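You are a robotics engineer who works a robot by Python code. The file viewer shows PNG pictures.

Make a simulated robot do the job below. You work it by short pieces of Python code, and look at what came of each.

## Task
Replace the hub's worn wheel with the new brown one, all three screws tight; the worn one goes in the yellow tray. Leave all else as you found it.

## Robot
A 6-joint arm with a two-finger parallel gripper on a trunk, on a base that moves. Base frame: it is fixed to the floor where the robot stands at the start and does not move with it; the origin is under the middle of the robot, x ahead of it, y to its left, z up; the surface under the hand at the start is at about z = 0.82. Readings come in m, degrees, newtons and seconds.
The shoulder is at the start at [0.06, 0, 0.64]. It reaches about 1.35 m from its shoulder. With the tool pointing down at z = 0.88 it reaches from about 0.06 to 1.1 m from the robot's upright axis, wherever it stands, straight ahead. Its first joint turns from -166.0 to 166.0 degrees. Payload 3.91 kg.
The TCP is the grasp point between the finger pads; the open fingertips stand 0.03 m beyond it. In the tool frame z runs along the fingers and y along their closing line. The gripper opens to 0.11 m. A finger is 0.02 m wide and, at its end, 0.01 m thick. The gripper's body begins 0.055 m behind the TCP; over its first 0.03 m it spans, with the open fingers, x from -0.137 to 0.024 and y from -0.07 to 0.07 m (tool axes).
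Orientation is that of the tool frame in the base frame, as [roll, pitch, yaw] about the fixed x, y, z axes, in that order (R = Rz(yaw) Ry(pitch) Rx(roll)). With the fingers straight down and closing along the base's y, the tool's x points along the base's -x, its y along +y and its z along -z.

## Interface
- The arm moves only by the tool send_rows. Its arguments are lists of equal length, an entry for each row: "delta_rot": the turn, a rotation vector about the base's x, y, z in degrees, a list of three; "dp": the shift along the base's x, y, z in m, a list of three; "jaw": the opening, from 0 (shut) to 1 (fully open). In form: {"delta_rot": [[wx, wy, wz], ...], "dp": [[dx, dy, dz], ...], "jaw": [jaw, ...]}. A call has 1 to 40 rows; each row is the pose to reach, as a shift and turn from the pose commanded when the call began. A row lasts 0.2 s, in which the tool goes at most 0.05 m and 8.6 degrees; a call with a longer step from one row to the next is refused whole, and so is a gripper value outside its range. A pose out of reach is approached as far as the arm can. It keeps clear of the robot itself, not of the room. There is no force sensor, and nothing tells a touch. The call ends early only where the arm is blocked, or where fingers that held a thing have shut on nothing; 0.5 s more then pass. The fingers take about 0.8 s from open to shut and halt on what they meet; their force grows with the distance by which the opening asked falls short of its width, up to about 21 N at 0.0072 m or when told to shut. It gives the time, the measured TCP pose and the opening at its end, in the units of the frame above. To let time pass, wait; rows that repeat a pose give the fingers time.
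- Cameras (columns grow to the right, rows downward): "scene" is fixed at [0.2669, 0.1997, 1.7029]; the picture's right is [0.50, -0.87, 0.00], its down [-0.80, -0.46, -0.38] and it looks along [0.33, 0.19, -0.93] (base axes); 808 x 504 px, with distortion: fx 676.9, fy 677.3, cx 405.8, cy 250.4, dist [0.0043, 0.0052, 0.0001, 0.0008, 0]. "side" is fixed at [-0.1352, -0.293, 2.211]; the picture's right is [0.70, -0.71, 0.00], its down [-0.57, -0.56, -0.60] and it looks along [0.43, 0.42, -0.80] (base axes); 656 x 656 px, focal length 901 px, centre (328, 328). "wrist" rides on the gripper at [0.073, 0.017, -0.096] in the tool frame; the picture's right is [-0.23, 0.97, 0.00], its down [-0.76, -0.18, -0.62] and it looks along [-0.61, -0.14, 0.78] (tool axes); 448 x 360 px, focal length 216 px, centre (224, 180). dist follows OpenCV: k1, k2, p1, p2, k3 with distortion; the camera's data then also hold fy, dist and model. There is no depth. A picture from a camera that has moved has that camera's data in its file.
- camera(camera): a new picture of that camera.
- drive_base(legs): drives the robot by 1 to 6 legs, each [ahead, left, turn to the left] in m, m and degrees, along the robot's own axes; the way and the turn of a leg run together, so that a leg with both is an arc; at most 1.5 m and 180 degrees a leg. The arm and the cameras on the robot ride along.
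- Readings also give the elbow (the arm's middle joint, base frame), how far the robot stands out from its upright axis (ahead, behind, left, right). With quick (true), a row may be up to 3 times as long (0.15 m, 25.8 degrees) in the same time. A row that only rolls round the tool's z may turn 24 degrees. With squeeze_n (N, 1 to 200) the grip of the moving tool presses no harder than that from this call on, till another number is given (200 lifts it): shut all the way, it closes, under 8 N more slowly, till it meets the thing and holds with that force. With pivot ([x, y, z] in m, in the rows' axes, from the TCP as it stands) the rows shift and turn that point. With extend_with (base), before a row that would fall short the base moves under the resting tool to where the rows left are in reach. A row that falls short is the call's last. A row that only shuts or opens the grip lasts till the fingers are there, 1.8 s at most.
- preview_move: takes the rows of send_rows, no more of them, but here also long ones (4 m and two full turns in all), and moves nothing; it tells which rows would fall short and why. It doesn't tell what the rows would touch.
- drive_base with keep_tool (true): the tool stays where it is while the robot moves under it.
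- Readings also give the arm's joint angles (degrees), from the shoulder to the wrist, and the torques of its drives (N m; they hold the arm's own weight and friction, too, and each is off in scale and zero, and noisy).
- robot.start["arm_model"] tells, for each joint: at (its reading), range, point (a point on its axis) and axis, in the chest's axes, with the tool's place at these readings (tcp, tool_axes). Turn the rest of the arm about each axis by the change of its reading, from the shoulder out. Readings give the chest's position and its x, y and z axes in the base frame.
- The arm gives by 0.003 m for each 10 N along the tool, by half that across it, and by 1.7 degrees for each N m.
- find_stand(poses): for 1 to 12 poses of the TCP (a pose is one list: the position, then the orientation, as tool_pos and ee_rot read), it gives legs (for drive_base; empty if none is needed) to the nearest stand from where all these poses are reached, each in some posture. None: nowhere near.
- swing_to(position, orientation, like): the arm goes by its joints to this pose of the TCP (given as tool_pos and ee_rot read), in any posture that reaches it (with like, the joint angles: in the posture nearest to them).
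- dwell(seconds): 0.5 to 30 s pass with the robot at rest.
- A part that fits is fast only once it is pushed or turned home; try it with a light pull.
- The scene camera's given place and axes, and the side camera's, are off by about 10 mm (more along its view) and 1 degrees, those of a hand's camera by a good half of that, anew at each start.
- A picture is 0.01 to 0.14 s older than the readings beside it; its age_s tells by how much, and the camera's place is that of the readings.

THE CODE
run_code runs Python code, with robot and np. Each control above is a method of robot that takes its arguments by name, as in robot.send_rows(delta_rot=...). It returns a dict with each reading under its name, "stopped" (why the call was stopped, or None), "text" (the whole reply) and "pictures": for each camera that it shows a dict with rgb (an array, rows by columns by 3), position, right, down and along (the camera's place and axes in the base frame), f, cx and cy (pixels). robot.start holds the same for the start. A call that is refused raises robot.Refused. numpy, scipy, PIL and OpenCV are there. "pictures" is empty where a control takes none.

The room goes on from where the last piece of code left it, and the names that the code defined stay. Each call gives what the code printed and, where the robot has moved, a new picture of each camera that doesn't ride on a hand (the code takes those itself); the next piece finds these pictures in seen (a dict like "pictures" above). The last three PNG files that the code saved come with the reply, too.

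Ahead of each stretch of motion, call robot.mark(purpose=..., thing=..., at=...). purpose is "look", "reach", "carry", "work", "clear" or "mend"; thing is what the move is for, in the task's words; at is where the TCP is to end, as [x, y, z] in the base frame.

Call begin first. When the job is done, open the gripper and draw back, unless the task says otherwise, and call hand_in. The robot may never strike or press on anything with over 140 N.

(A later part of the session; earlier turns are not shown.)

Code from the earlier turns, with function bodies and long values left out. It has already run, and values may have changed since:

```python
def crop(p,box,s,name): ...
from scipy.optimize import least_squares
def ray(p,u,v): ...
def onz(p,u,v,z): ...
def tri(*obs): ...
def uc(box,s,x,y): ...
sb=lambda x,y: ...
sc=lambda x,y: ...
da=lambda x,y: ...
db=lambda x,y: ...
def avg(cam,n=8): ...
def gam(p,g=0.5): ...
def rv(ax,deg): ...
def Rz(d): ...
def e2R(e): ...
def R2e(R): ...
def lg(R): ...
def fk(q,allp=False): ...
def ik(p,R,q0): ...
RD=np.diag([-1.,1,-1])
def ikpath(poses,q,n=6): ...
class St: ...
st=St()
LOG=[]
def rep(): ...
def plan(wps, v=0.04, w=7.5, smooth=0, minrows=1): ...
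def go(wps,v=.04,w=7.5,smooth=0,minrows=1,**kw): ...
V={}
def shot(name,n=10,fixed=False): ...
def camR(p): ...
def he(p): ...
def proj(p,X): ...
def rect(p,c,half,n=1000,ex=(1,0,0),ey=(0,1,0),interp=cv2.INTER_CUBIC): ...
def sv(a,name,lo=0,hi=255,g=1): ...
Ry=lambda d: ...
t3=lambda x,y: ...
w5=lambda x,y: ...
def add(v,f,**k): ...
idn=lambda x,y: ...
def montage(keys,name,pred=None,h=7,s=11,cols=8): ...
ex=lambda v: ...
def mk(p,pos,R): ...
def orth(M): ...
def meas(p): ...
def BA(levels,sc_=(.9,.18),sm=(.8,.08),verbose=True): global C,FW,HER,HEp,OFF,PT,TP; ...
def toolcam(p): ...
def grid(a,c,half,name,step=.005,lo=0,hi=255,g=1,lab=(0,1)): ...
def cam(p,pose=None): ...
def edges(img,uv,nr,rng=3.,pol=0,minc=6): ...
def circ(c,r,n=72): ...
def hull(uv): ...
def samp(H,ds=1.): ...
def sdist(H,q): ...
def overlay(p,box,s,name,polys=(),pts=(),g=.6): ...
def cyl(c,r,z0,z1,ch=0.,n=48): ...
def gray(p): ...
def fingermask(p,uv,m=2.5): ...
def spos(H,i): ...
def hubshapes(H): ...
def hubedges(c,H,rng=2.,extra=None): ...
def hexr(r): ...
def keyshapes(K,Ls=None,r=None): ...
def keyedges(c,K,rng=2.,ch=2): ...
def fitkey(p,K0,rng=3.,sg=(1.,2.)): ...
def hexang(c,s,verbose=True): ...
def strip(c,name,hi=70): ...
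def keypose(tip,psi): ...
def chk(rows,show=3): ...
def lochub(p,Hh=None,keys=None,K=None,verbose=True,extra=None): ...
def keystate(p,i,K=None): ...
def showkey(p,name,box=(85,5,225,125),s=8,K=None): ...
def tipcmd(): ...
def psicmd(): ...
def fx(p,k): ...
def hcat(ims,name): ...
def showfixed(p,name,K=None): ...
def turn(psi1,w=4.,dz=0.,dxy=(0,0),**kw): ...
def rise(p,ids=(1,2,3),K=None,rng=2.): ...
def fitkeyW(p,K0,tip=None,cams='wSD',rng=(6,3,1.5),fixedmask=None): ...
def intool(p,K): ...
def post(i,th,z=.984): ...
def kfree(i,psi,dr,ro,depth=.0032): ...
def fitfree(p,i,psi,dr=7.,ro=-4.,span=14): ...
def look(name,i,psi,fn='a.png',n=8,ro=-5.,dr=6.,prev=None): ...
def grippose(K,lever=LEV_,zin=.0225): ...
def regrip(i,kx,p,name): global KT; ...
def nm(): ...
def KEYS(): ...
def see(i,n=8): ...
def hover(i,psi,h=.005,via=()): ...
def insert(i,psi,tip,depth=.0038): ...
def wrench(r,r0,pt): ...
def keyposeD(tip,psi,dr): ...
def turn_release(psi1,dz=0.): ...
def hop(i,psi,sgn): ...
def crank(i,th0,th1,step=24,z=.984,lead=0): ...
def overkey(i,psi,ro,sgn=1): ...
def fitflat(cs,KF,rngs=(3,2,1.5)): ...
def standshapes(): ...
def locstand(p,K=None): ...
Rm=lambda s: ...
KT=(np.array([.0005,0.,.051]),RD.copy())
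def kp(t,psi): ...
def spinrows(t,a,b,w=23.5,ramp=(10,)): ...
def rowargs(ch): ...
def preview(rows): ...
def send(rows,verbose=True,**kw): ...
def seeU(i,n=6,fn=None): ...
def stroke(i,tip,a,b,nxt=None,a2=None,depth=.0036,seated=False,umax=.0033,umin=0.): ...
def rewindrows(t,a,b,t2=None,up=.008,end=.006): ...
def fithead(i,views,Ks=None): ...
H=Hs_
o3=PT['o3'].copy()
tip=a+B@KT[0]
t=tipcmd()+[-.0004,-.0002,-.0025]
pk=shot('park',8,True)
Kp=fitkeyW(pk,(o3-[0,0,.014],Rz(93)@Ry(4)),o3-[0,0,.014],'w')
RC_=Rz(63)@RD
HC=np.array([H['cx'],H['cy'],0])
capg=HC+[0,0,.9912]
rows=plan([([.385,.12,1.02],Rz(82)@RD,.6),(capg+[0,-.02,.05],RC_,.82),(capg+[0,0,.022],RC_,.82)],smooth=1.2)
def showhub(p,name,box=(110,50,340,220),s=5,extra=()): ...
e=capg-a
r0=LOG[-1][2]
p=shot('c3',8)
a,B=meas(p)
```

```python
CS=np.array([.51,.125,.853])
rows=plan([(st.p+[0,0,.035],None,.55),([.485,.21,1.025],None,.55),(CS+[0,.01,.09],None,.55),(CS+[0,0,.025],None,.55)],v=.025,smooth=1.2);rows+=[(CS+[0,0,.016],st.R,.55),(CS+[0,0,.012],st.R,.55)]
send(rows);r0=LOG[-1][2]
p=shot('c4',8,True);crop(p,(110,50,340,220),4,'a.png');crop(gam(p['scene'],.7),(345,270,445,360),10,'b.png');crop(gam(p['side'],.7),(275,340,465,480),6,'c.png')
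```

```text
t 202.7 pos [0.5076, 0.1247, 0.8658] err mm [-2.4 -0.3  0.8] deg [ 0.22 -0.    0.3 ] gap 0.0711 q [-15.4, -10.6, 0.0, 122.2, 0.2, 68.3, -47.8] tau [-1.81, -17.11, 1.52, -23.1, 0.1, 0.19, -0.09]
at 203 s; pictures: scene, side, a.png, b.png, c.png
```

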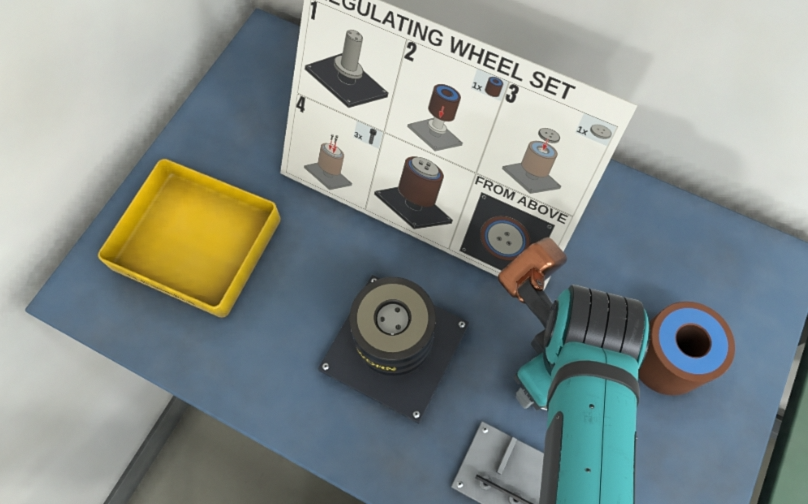

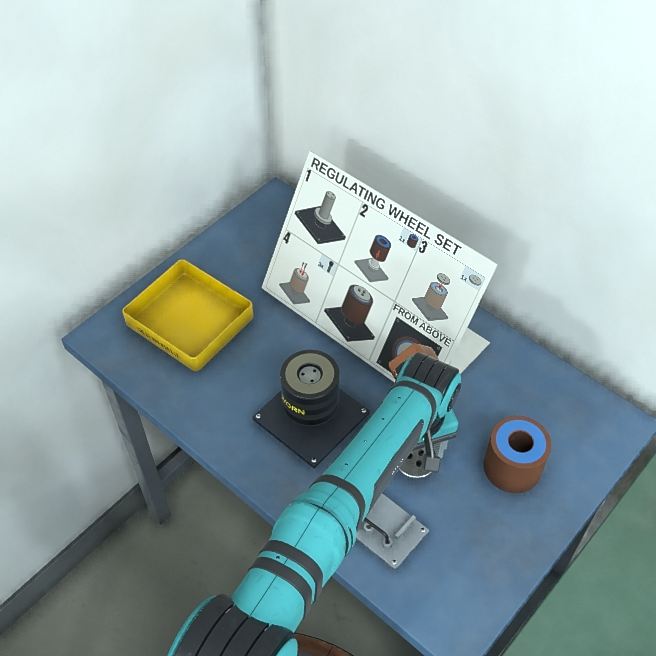

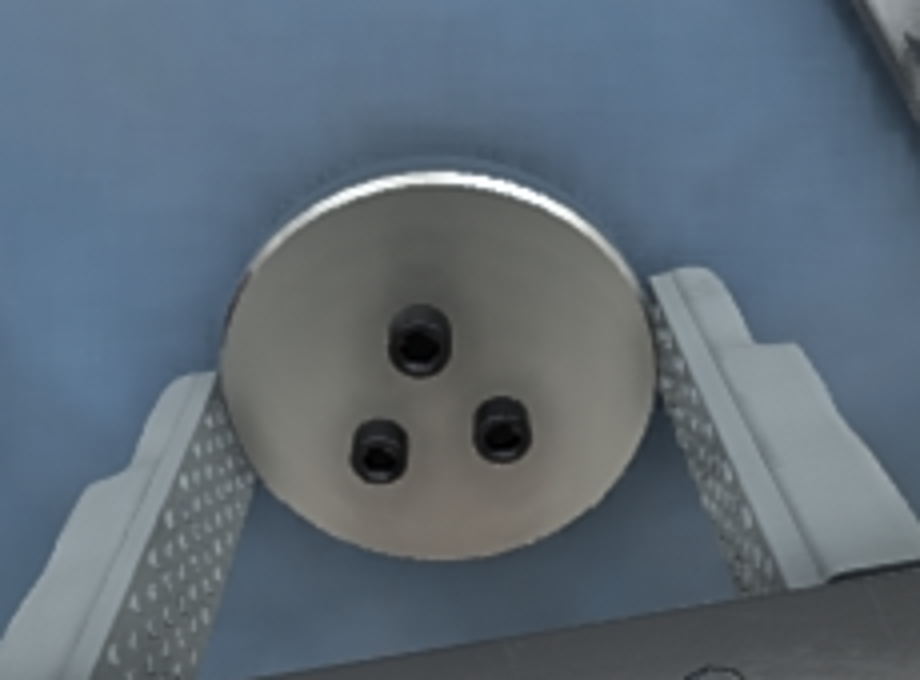

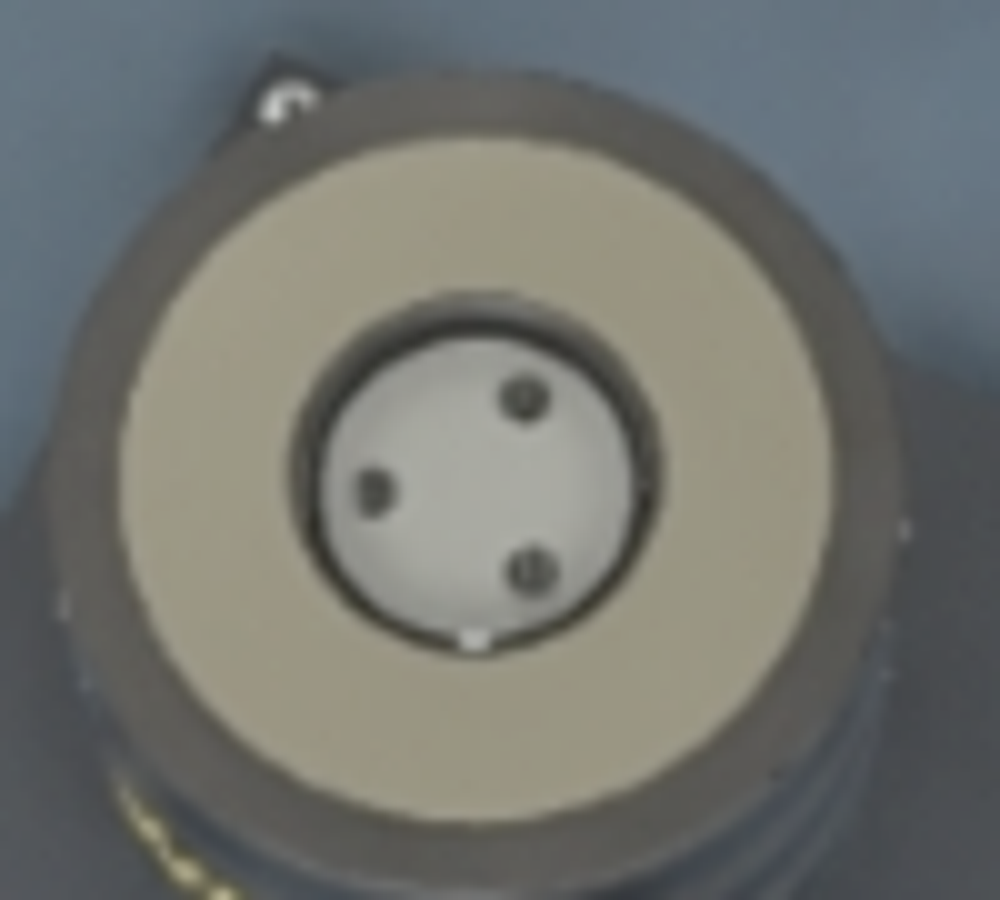

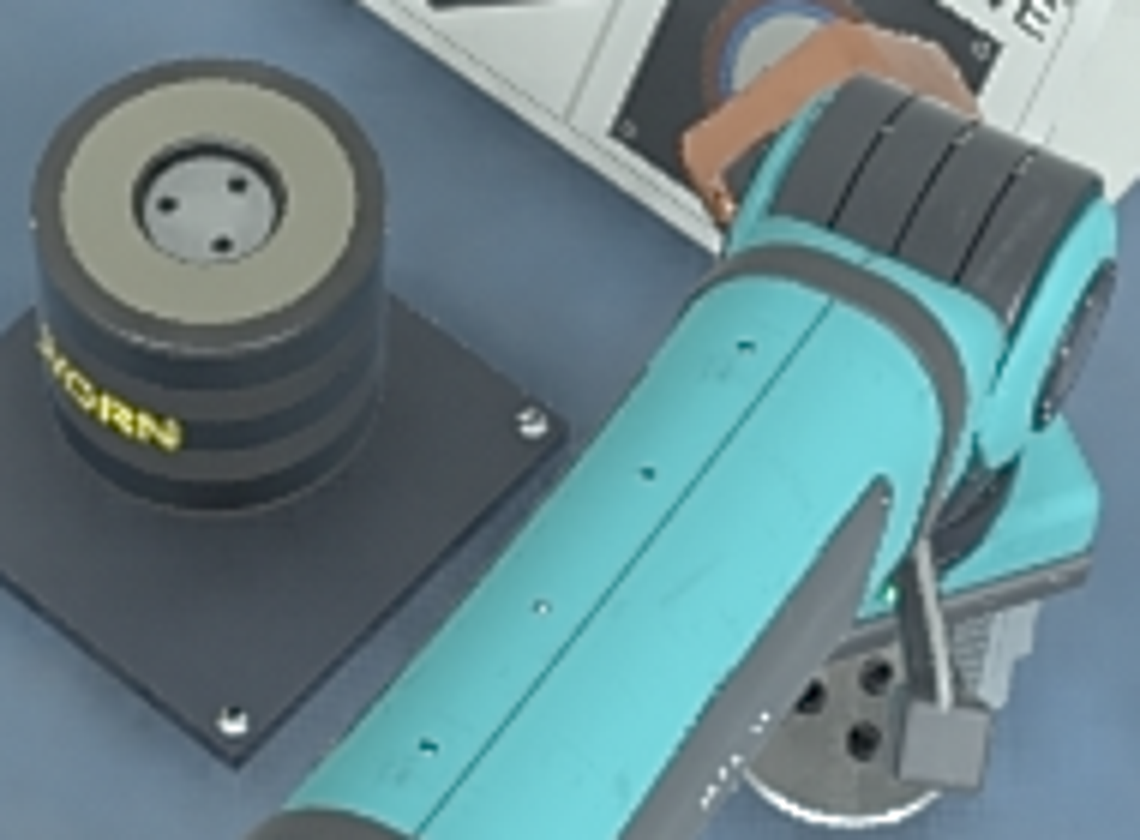

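```python
go([(CS+[0,0,.001],None,.55)],v=.002)
p=shot('c5',8);print(wrench(LOG[-1][2],r0,st.p-[0,0,.027]));overlay(p,(110,50,340,220),5,'a.png',[hull(proj(cam(V['c2']),X)) for X in hubshapes(H).values()])
```

```text
t 204.5 pos [0.5095, 0.1248, 0.8546] err mm [-0.5 -0.2  0.6] deg [ 0.22 -0.    0.3 ] gap 0.0711 q [-15.4, -10.1, 0.0, 122.9, 0.2, 67.1, -47.8] tau [-0.76, -18.7, 1.66, -22.71, 0.12, 0.06, -0.26]
[-0.3191  0.0314  0.2201]
at 205 s; pictures: scene, side, a.png
```

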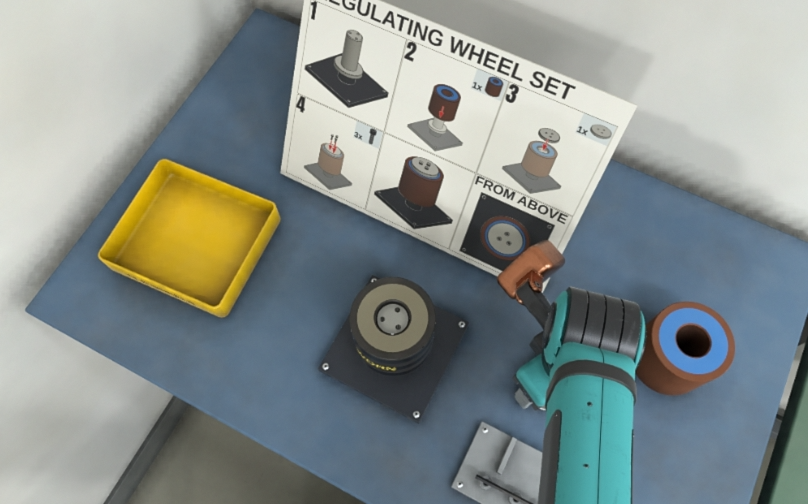

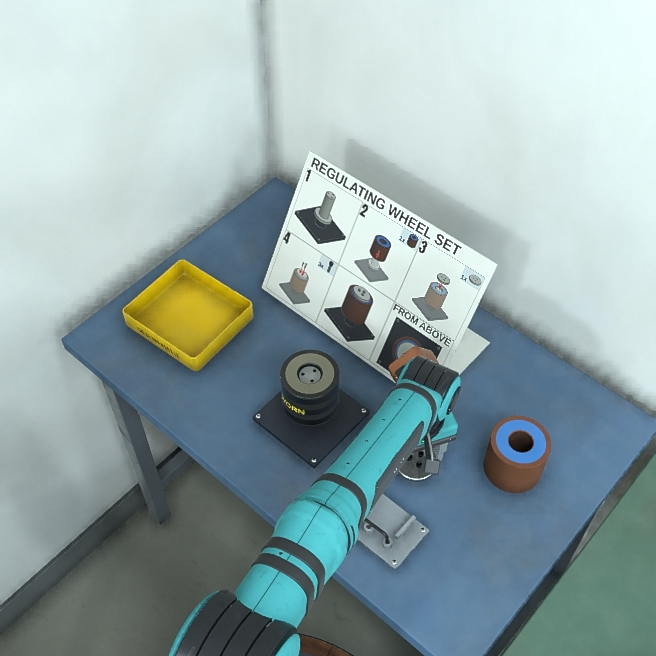

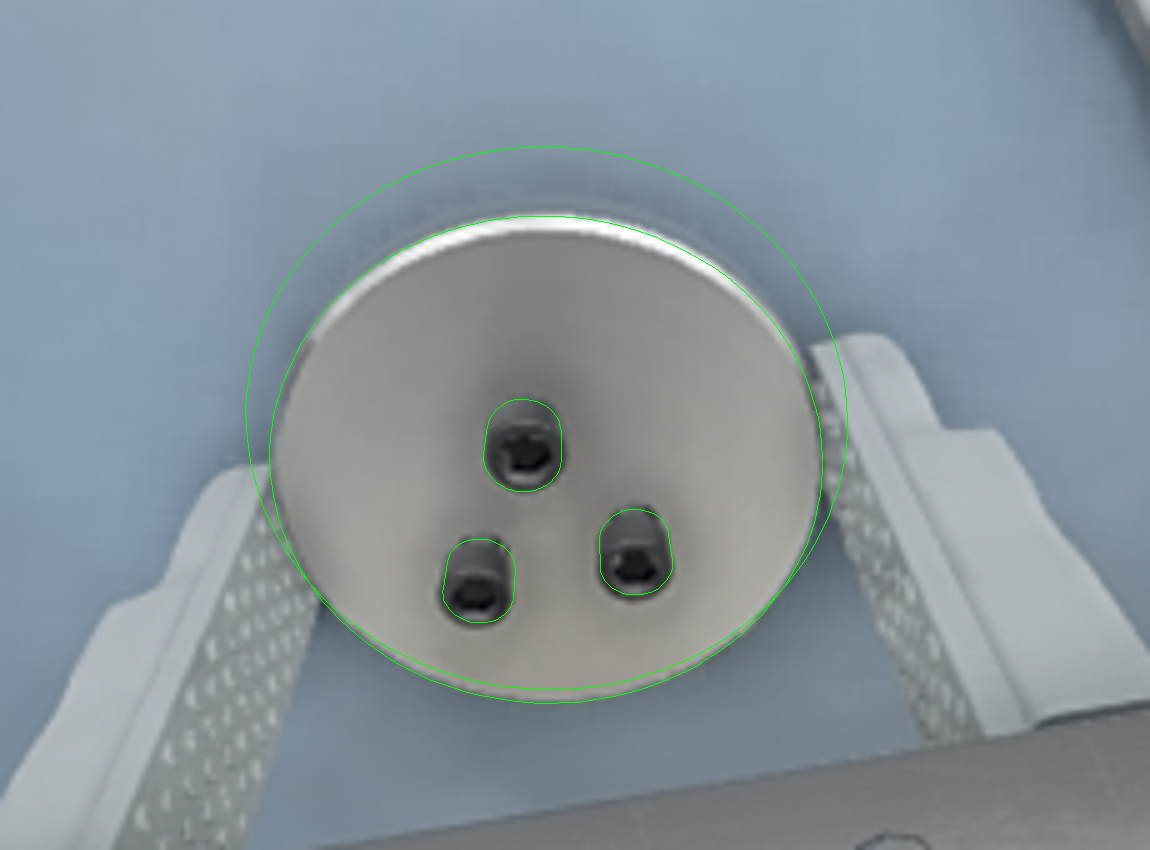

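```python
go([(CS+[0,0,-.0015],None,.55)],v=.0013)
F=wrench(LOG[-1][2],r0,st.p-[0,0,.027]);print(F)
# measure the two wheels in the fixed pictures
def fitcyl(cs,x0,kind,rngs=(3,1.5)):
    x=np.array(x0,float)
    def sh(x): return {'out':cyl(x[:2],x[3],x[4],x[2],.001,96),'lab':circ(x[:3],x[5],96)}
    for r in rngs:
        EE=[]
        for c in cs:
            f_=c['f32'];img=f_[...,2]-f_[...,0];E={}
            for k,X in sh(x).items():
                uv,nr=samp(hull(proj(c,X)),2);q,o=edges(img,uv,nr,r,1 if k=='out' else -1,8);E[k]=q[o&fingermask(c,uv)]
            EE.append(E)
        s=least_squares(lambda y:np.concatenate([sdist(hull(proj(c,sh(y*1e-3)[k])),q) for c,E in zip(cs,EE) for k,q in E.items()]),x*1e3,loss='soft_l1',f_scale=.3);x=s.x*1e-3
    print(x,np.std(s.fun));return x
NW=fitcyl([C['S'],C['D']],[.622,.003,.905,.05,.821,.0412],'n',(6,3,1.5))
c=[H['cx'],H['cy'],.9592];grid(rect(fx(V['c4'],'S'),c,.055,1100),c,.055,'a.png',g=.6)
```

```text
t 205.3 pos [0.5093, 0.1245, 0.8544] err mm [-0.7 -0.5  2.9] deg [ 0.27 -0.14  0.1 ] gap 0.0711 q [-15.3, -10.2, 0.0, 123.0, 0.2, 66.9, -47.9] tau [-0.25, -13.46, 1.11, -17.12, -0.21, 0.94, -0.17]
[2.5291 2.2555 9.0206]
[0.6227 0.0012 0.9097 0.0497 0.8209 0.0411] 0.11837779295814171
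at 205 s; pictures: scene, side, a.png
```

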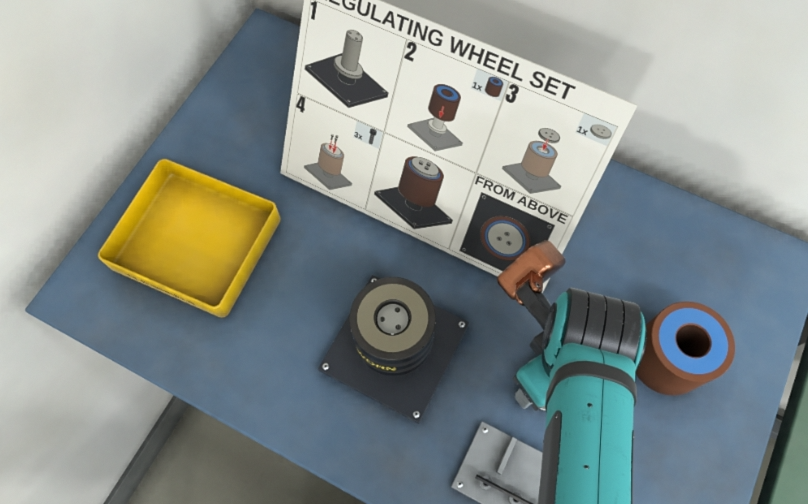

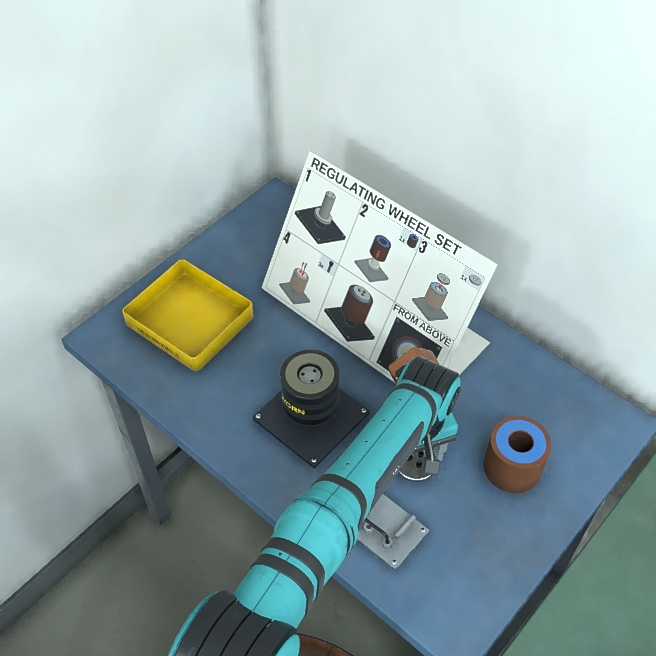

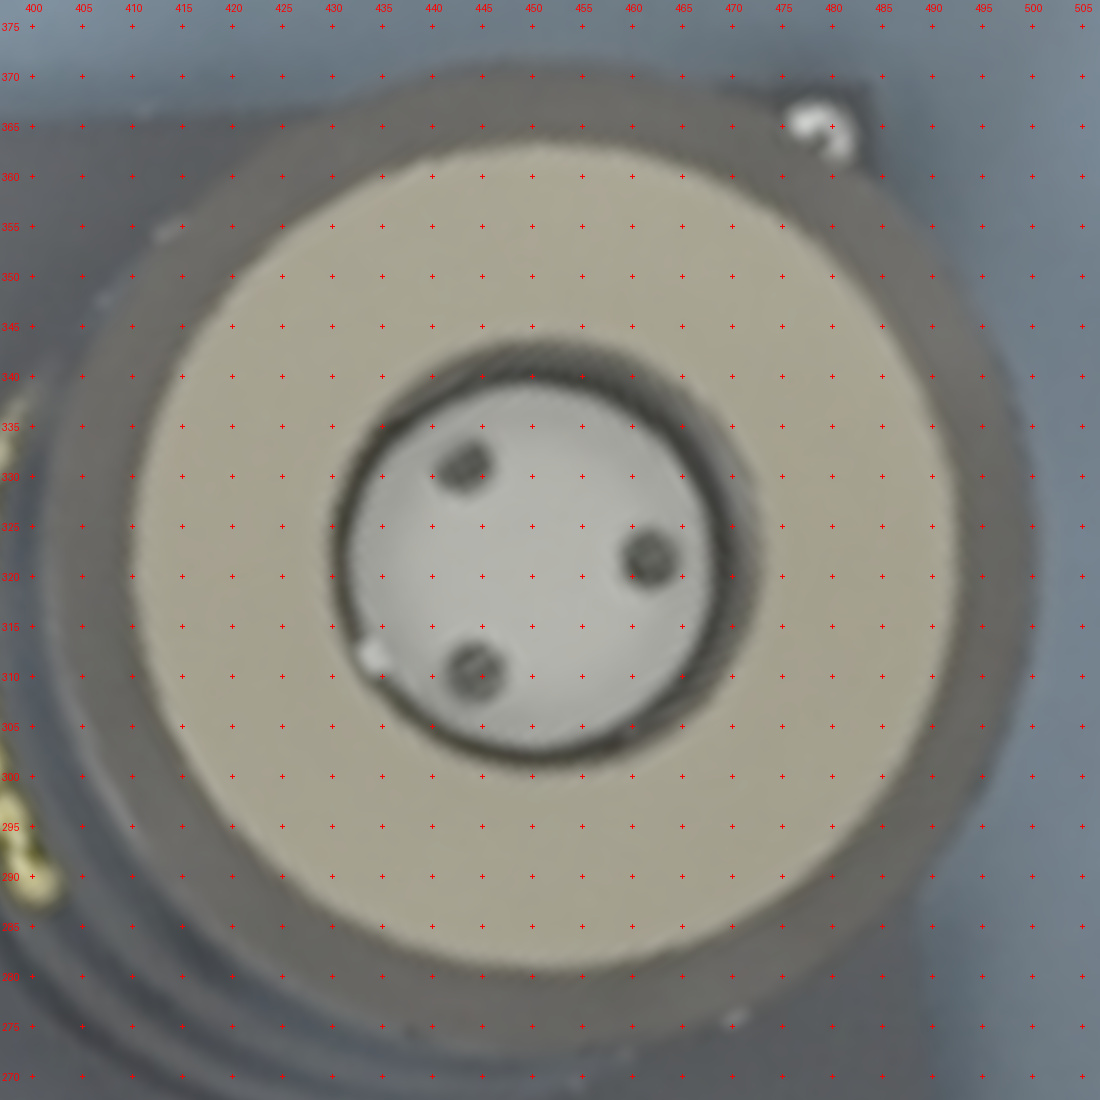

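```python
p=shot('c6',12,True)
def capfit(p,u0,ref='c2'):
    q=dict(p);q['loc']=V[ref]['loc'];h0=dict(H)
    for i in(1,2,3): H['u%d'%i]=u0
    r=rise(q,rng=2.5);H.update(h0);return {k:float(v) for k,v in r.items()}
for k,u in(('c2',.004),('c3',0),('c4',0),('c5',.005),('c6',.005)): print(k,capfit(V[k],u),meas(V[k])[0])
c4=V['c4'];f1=lambda x,y:uc((345,270),10,x,y);f2=lambda x,y:uc((275,340),6,x,y)
for a_,b_ in(((373,492),(167,205)),((525,399),(237,186)),((532,572),(221,245)),((475,478),(209,201))): print(tri((C['S'],*f1(*a_)),(C['D'],*f2(*b_))),onz(C['D'],*f2(*b_),.9592))
overlay(p,(140,70,300,210),7,'a.png');crop(gam(p['side'],.7),(390,440,445,490),18,'b.png')
```

```text
c2 {1: 3.77, 2: 3.59, 3: 3.64} [0.4509 0.3227 0.9914]
c3 {1: 0.42, 2: 0.39, 3: -0.78} [0.4496 0.3236 0.9984]
c4 {1: 0.43, 2: 0.38, 3: -0.83} [0.5083 0.1243 0.8661]
c5 {1: 5.2, 2: 5.14, 3: 4.04} [0.5095 0.1252 0.8553]
c6 {1: 5.82, 2: 5.56, 3: 4.29} [0.509  0.1248 0.8551]
(array([0.4448, 0.3325, 0.9522]), [0.0001, 0.0001]) [0.4415 0.3289 0.9592]
(array([0.4634, 0.3231, 0.9518]), [0.0003, 0.0003]) [0.4597 0.3195 0.9592]
(array([0.4455, 0.3114, 0.9532]), [0.0002, 0.0002]) [0.4426 0.3086 0.9592]
(array([0.4508, 0.3218, 0.9587]), [0.0001, 0.0001]) [0.4506 0.3215 0.9592]
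at 205 s; pictures: a.png, b.png
```

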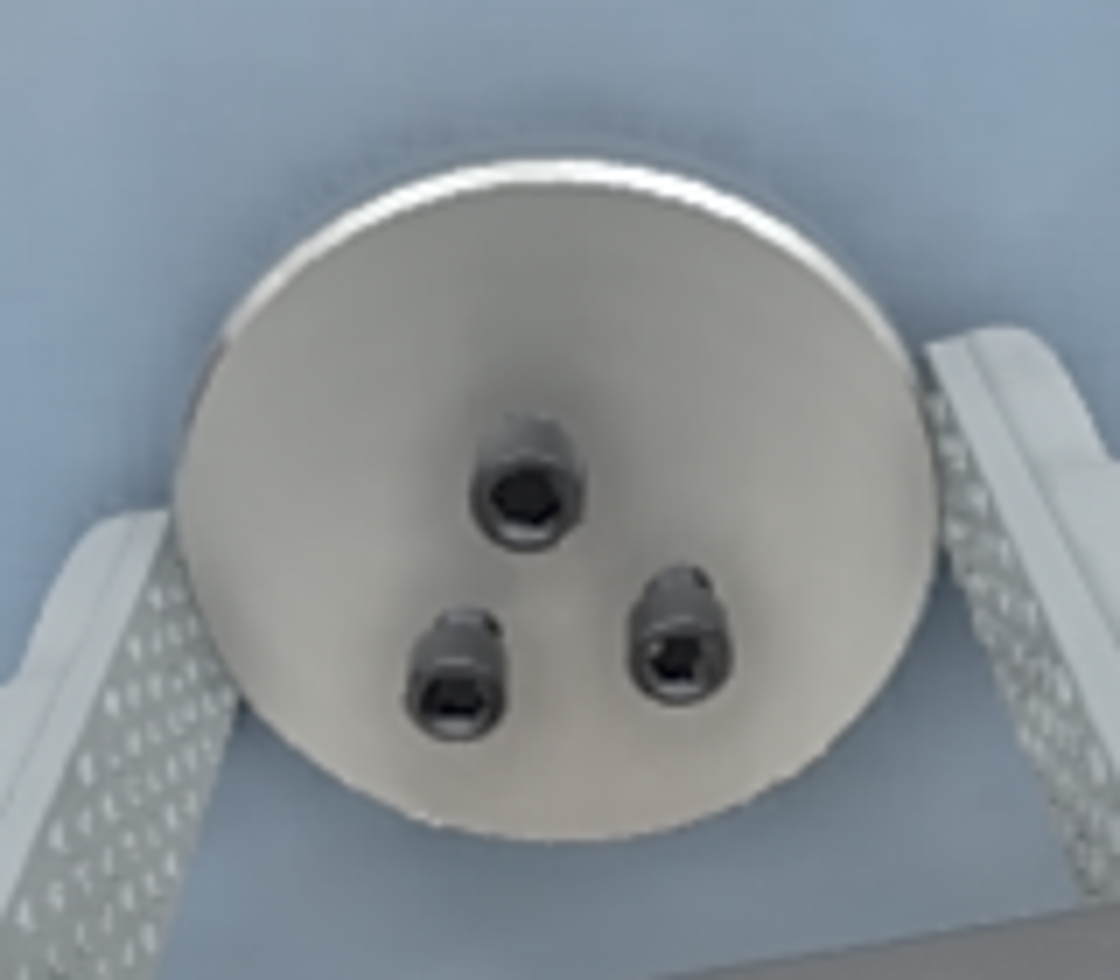

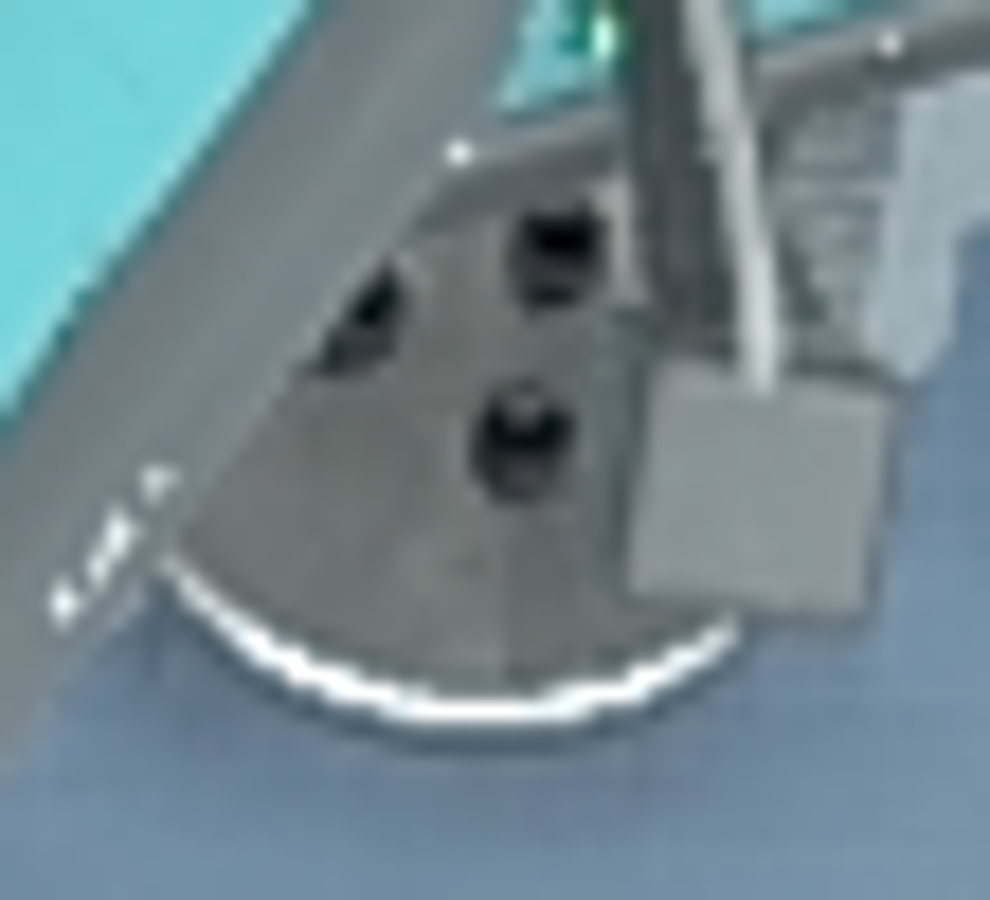

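```python
robot.mark(purpose='clear',thing='cap with its screws',at=(CS+[0,0,.04]).tolist())
send([(CS+[0,0,0.0],st.R,.55),(CS,st.R,.55),(CS,st.R,.76)]);CAPC=st.p.copy();p=shot('c7',8)
RW=Rz(48)@RD;wg=HC+[0,0,.9592-.025]
robot.mark(purpose='reach',thing='worn wheel',at=wg.tolist())
rows=plan([(CS+[0,0,.05],None,.85),([.49,.18,1.02],Rz(55)@RD,1),(wg+[0,-.01,.09],RW,1),(wg+[.0005,.001,.072],RW,1)],smooth=1.2);rows.append((wg+[.0005,.001,.065],RW,1))
send(rows)
H['zh']=.9535
def locwheel(p,blue=False,c=None,z=None,holes=True,rng=(3,1.5,1.2)):
    a0,B0=meas(p);x=np.zeros(6);un=lambda x:(a0+x[:3]*1e-3,ex(x[3:])@B0);c=HC[:2] if c is None else c;z=z or H['zw']
    sh={'label':circ([*c,z],H['rl'],120),'bore':circ([*c,z],.0216,80)}
    if holes:
        for i in(1,2,3): sh['h%d'%i]=circ([*spos(H,i)[:2],H['zh']],.003,32)
    img=p['f32'][...,2]-p['f32'][...,0] if blue else gray(p)
    for r in rng:
        cc=cam(p,un(x));E={}
        for k in('label','bore'):
            uv,nr=samp(hull(proj(cc,sh[k])),2);q,o=edges(img,uv,nr,r,-1 if k=='label' else 1,10);E[k]=q[o&fingermask(p,uv)]
        def f(x): cc=cam(p,un(x));return np.concatenate([sdist(hull(proj(cc,sh[k])),q)/(.7 if k=='label' else 1.5) for k,q in E.items()]+[x[:3]/1.5,x[3:]/.1])
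        s=least_squares(f,x,loss='soft_l1',f_scale=.5);x=s.x
    p['loc']=un(x);p['sh']=sh;print('wheel loc-meas',x.round(2),'rms',round(np.std(s.fun)*.7,2),'loc-cmd',((p['loc'][0]-p['cp'])*1e3).round(2));return p['loc']
def showsh(p,name,box=(90,10,360,230),s=4): overlay(p,box,s,name,[hull(proj(cam(p),X)) for X in p['sh'].values()])
p=shot('h1',10,True);a,B=locwheel(p);print(B.T@(wg-a));showsh(p,'a.png',(130,50,310,200),6)
```

```text
t 206.1 pos [0.5103, 0.1237, 0.8543] err mm [ 0.3 -1.3  1.3] deg [ 0.22 -0.    0.2 ] gap 0.0831 q [-15.3, -10.1, 0.0, 123.2, 0.2, 66.7, -47.9] tau [-1.99, -16.74, 1.39, -20.8, -0.01, 0.13, -0.12]
t 208.6 pos [0.4518, 0.3235, 1.0026] err mm [-0.4 -0.1  3.4] deg [-0.14 -0.01  0.1 ] gap 0.11 q [-39.6, -8.5, 0.0, 105.9, 0.0, 82.5, -8.5] tau [-0.99, -19.0, 1.47, -21.75, 0.06, 0.01, -0.25]
wheel loc-meas [ 0.23  0.4  -0.1   0.01  0.    0.  ] rms 0.13 loc-cmd [0.46 0.58 2.94]
[ 0.0017 -0.0003  0.0679]
at 209 s; pictures: scene, side, a.png
```

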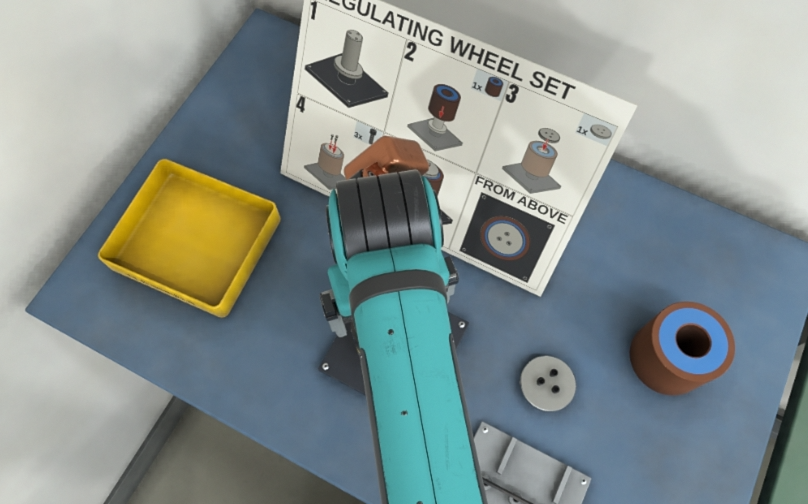

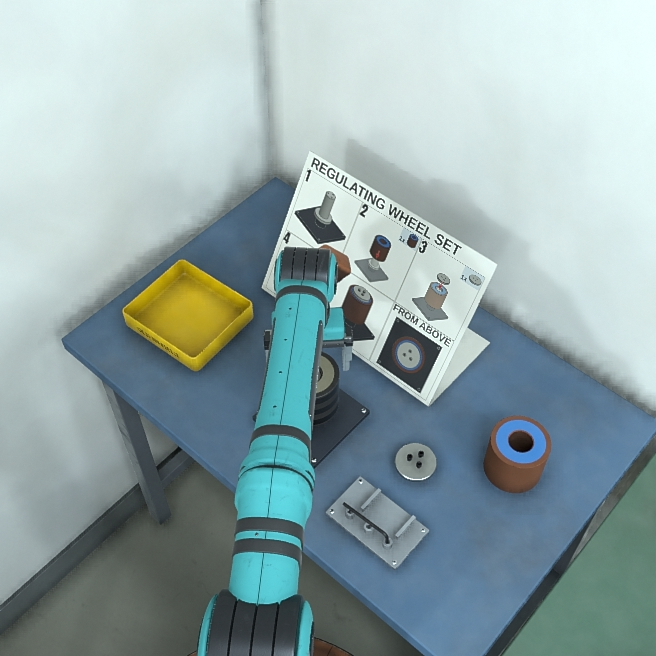

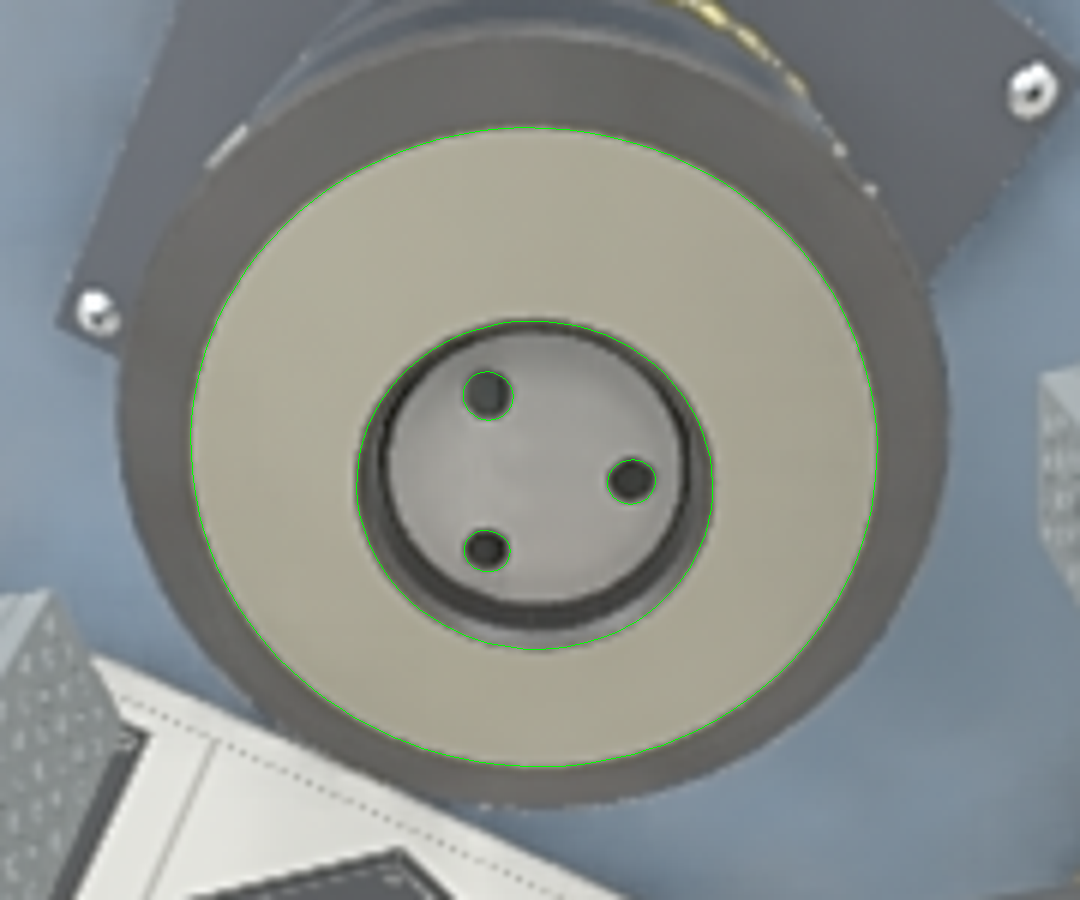

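```python
e=wg-a
go([(st.p+e*[1,1,.3],None,1),(st.p+e,None,1)],v=.018);r0=LOG[-1][2]
p=shot('h2',6);a,B=locwheel(p);d=B.T@(wg-a);print(d)
pp=st.p+(wg-a)*[1,1,0];send([(pp,st.R,.75)])
p=shot('h3',8);a,B=locwheel(p);print(B.T@(wg-a),wrench(LOG[-1][2],r0,a))
robot.mark(purpose='carry',thing='worn wheel',at=[.44,.64,.888])
send([(st.p+[0,0,z],st.R,.75) for z in(.003,.008,.016,.026)])
p=shot('h4',6);print(wrench(LOG[-1][2],r0,st.p));overlay(p,(40,0,408,260),3,'a.png',[hull(proj(cam(V['h3']),X)) for X in V['h3']['sh'].values()])
```

```text
t 209.9 pos [0.4503, 0.3221, 0.9312] err mm [-0.9  0.  -0.1] deg [0.  0.  0.1] gap 0.11 q [-39.6, -8.0, 0.0, 113.0, 0.1, 75.0, -8.5] tau [-1.61, -19.17, 1.34, -21.23, 0.0, -0.01, -0.27]
wheel loc-meas [ 0.28 -0.1  -0.67  0.02 -0.01 -0.  ] rms 0.22 loc-cmd [-1.37  0.5  -0.4 ]
[-0.0013 -0.0013 -0.0033]
t 210.6 pos [0.4514, 0.3219, 0.9305] err mm [-1.7 -0.2 -0.8] deg [0.  0.  0.1] gap 0.099 q [-39.5, -7.9, 0.0, 112.9, 0.1, 75.0, -8.6] tau [-1.32, -18.53, 0.85, -24.05, -0.03, -0.68, -0.28]
wheel loc-meas [-0.33 -0.38  0.46  0.   -0.09 -0.  ] rms 0.22 loc-cmd [-2.13 -0.63 -0.47]
[-0.0014  0.0002 -0.0034] [-2.7992 -2.04   -2.8187]
t 211.9 pos [0.4521, 0.3207, 0.9498] err mm [-1.  -1.4 -7.5] deg [-0.22  0.06  0.1 ] gap 0.0989 q [-39.4, -8.2, 0.0, 111.1, 0.0, 77.2, -8.7] tau [0.13, -27.46, 1.25, -34.12, -0.83, -1.02, -0.12]
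[ -6.49     0.1245 -20.7906]
at 212 s; pictures: scene, side, a.png
```

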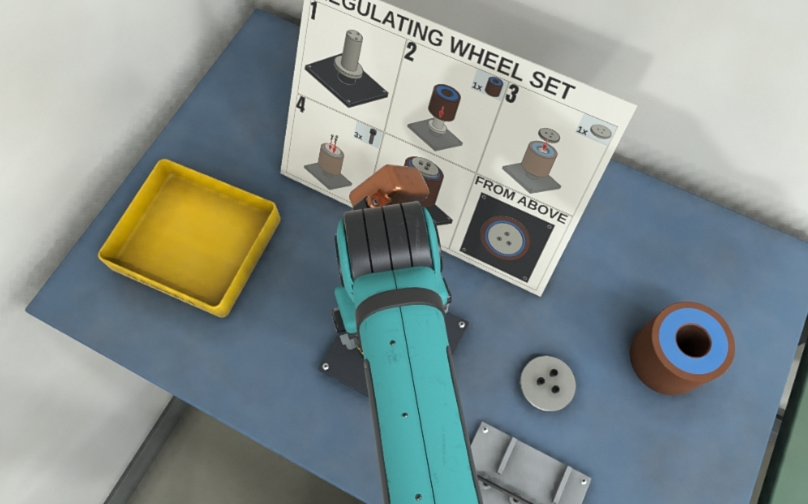

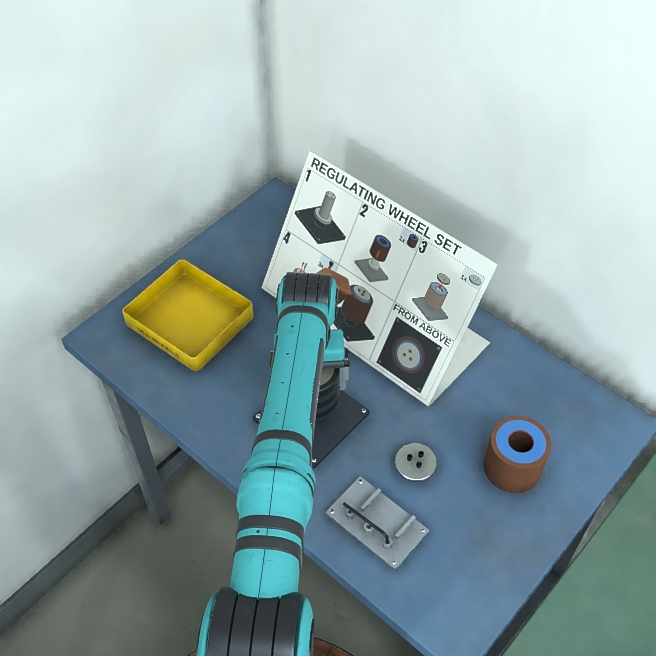

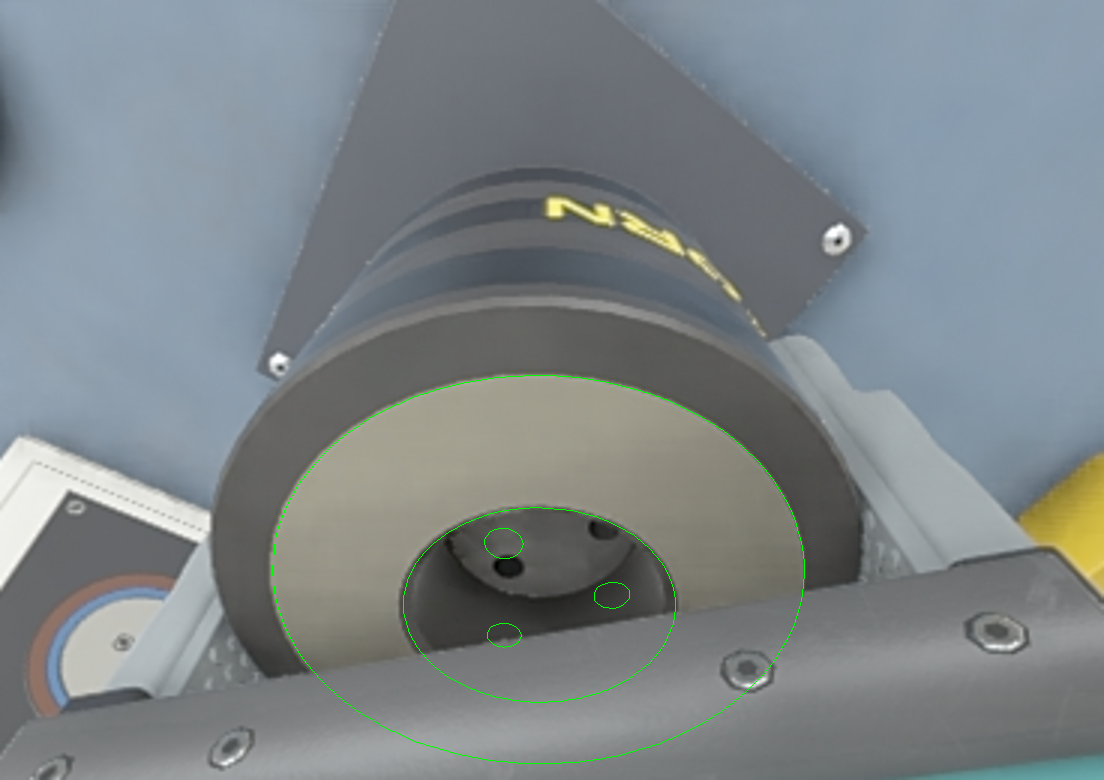

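```python
go([(st.p+[-.0015,0,.012],None,.75),(st.p+[-.0015,0,.082],None,.75)],v=.011)
p=shot('h5',8,True);print(wrench(LOG[-1][2],r0,st.p));overlay(p,(40,0,408,260),3,'a.png',[hull(proj(cam(V['h3']),X)) for X in V['h3']['sh'].values()])
c=[.44,.645,.86];grid(rect(fx(V['h1'],'S'),c,.14,900),c,.14,'b.png',step=.02)
```

```text
t 214.0 pos [0.4502, 0.3207, 1.0393] err mm [-1.4 -1.4  0. ] deg [-0.15  0.13  0.1 ] gap 0.0989 q [-39.5, -9.0, 0.0, 102.3, 0.0, 86.7, -8.6] tau [-1.75, -25.77, 1.56, -30.27, -0.01, 0.12, -0.19]
[  0.4832   0.4486 -15.8397]
at 214 s; pictures: scene, side, a.png, b.png
```

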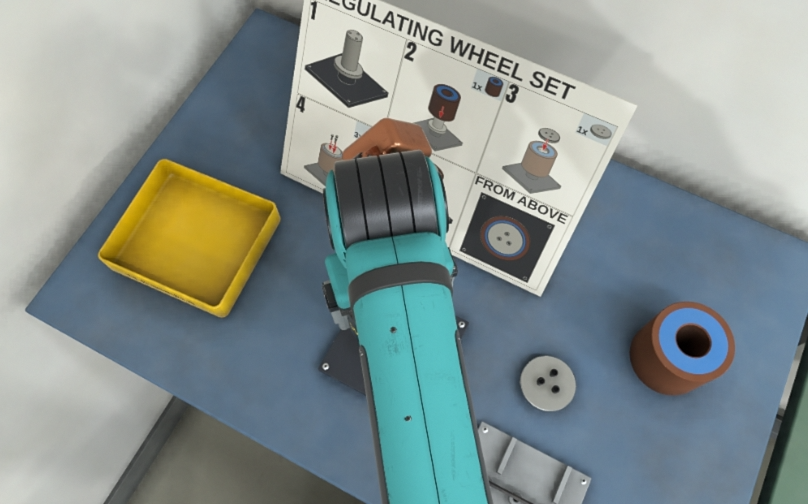

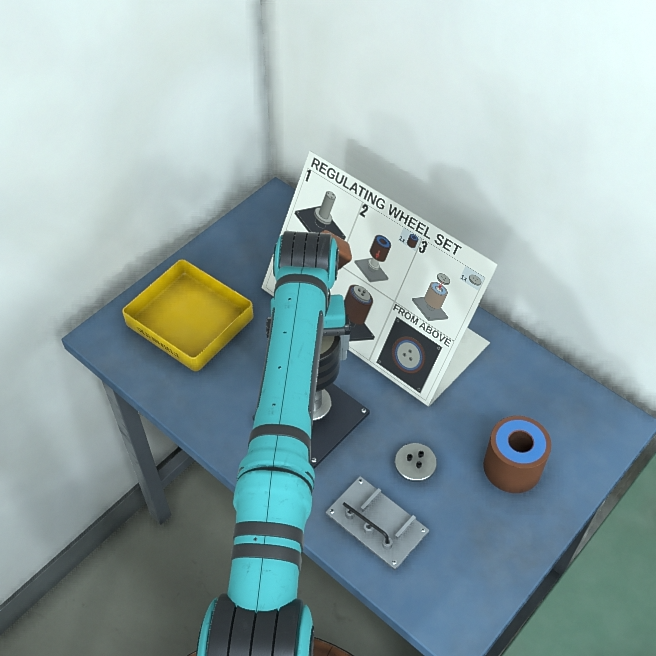

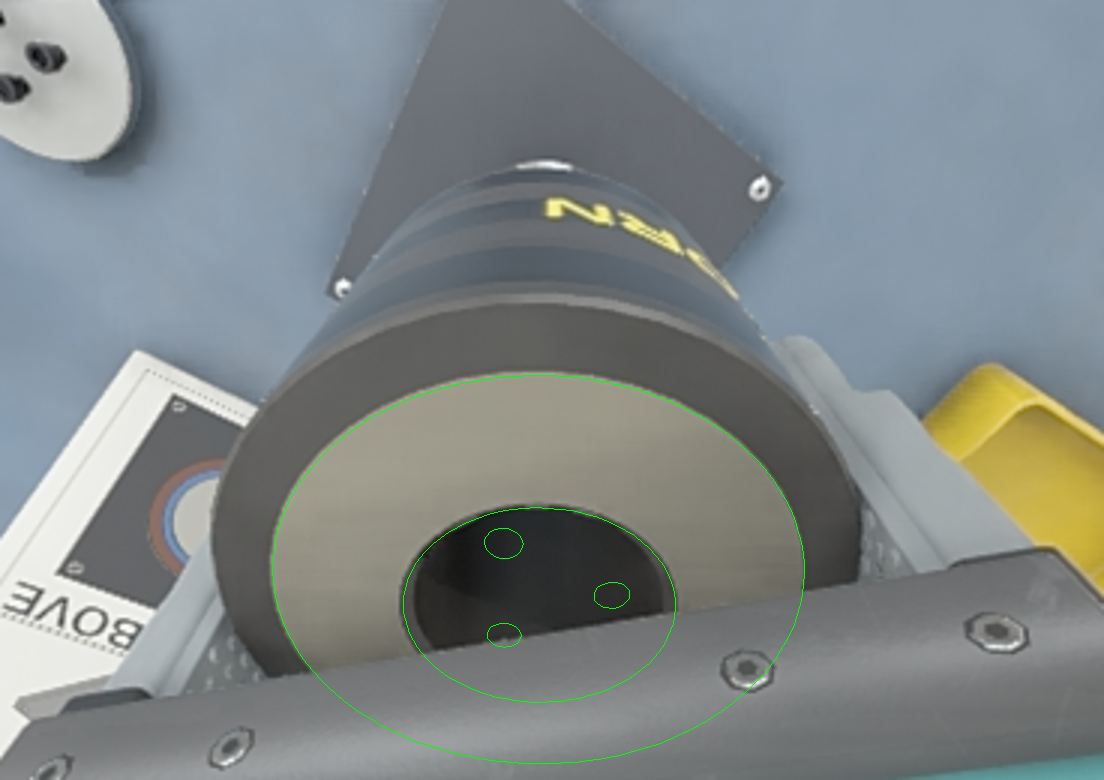

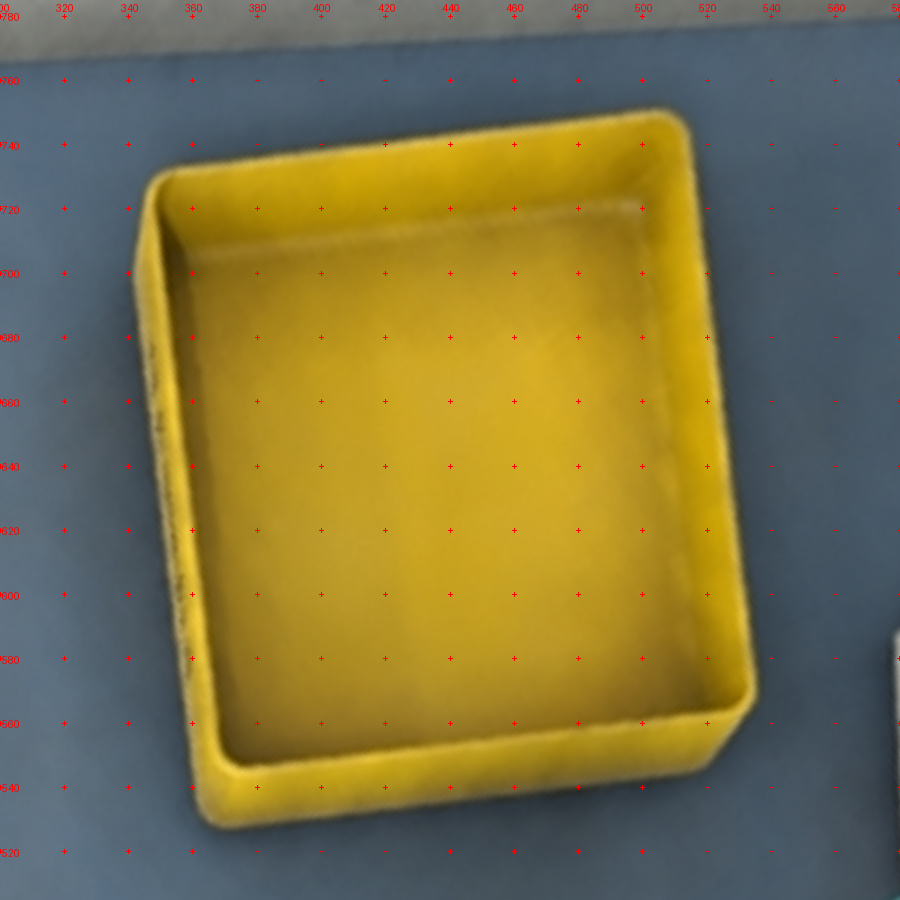

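```python
def eased(wps,n,smooth=1.5,v=.03):
    fine=plan(wps,v=v/10,w=.75,smooth=smooth*10);fine=[(st.p,st.R,st.j)]+fine;s=np.linspace(0,1,n+1)[1:];s=s-np.sin(2*np.pi*s)/(2*np.pi)*.75
    return [fine[int(round(x*(len(fine)-1)))] for x in s]
TR=np.array([.439,.643,.885]);RT=Rz(30)@RD
rows=eased([([.447,.45,1.04],Rz(42)@RD,.75),(TR+[0,-.01,.10],RT,.75),(TR+[0,0,.012],RT,.75)],18)
if chk(rows): send(rows)
r0=LOG[-1][2]
for z in(.001,-.003,-.006):
    go([(TR+[0,0,z],None,.75)],v=.003);F=wrench(LOG[-1][2],r0,st.p);print(F)
    if F[2]>9: break
p=shot('h6',4,True);crop(p,(0,0,448,260),2,'a.png')
```

```text
rows 18 min [-60.  -8.   0.  84.   0.  75.  -8.] max [-40.  16.   0. 102.   0.  86.  30.] ok True
t 218.0 pos [0.4379, 0.642, 0.8975] err mm [-1.1 -1.   0.5] deg [-0.14  0.04  0.1 ] gap 0.0989 q [-59.6, 15.1, 0.0, 89.5, -0.1, 75.2, 29.4] tau [-1.47, -55.24, 0.91, -29.42, -0.31, 0.09, -0.03]
t 219.9 pos [0.4382, 0.6415, 0.8872] err mm [-0.8 -1.5  1.2] deg [-0.14  0.04  0.1 ] gap 0.0989 q [-59.5, 15.2, 0.0, 90.5, -0.1, 74.1, 29.3] tau [-1.07, -58.03, 0.46, -29.5, -0.1, 0.31, -0.2]
[ 1.3118  0.8251 -1.7005]
t 220.5 pos [0.4376, 0.6417, 0.8836] err mm [-1.4 -1.3  1.6] deg [-0.19  0.12  0.3 ] gap 0.0989 q [-59.5, 15.2, 0.0, 90.7, 0.0, 74.0, 29.3] tau [-1.08, -55.18, 0.95, -28.35, -0.64, -1.11, -0.05]
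[-3.7269 -3.6485  2.794 ]
t 221.0 pos [0.4381, 0.6419, 0.8834] err mm [-0.9 -1.1  4.4] deg [-0.25  0.43  0.4 ] gap 0.0989 q [-59.4, 15.4, 0.0, 90.5, 0.2, 74.2, 29.1] tau [-2.09, -47.69, 1.33, -24.57, -0.24, 0.07, 0.01]
[ 0.2252 -0.6179  9.4264]
at 221 s; pictures: scene, side, a.png
```

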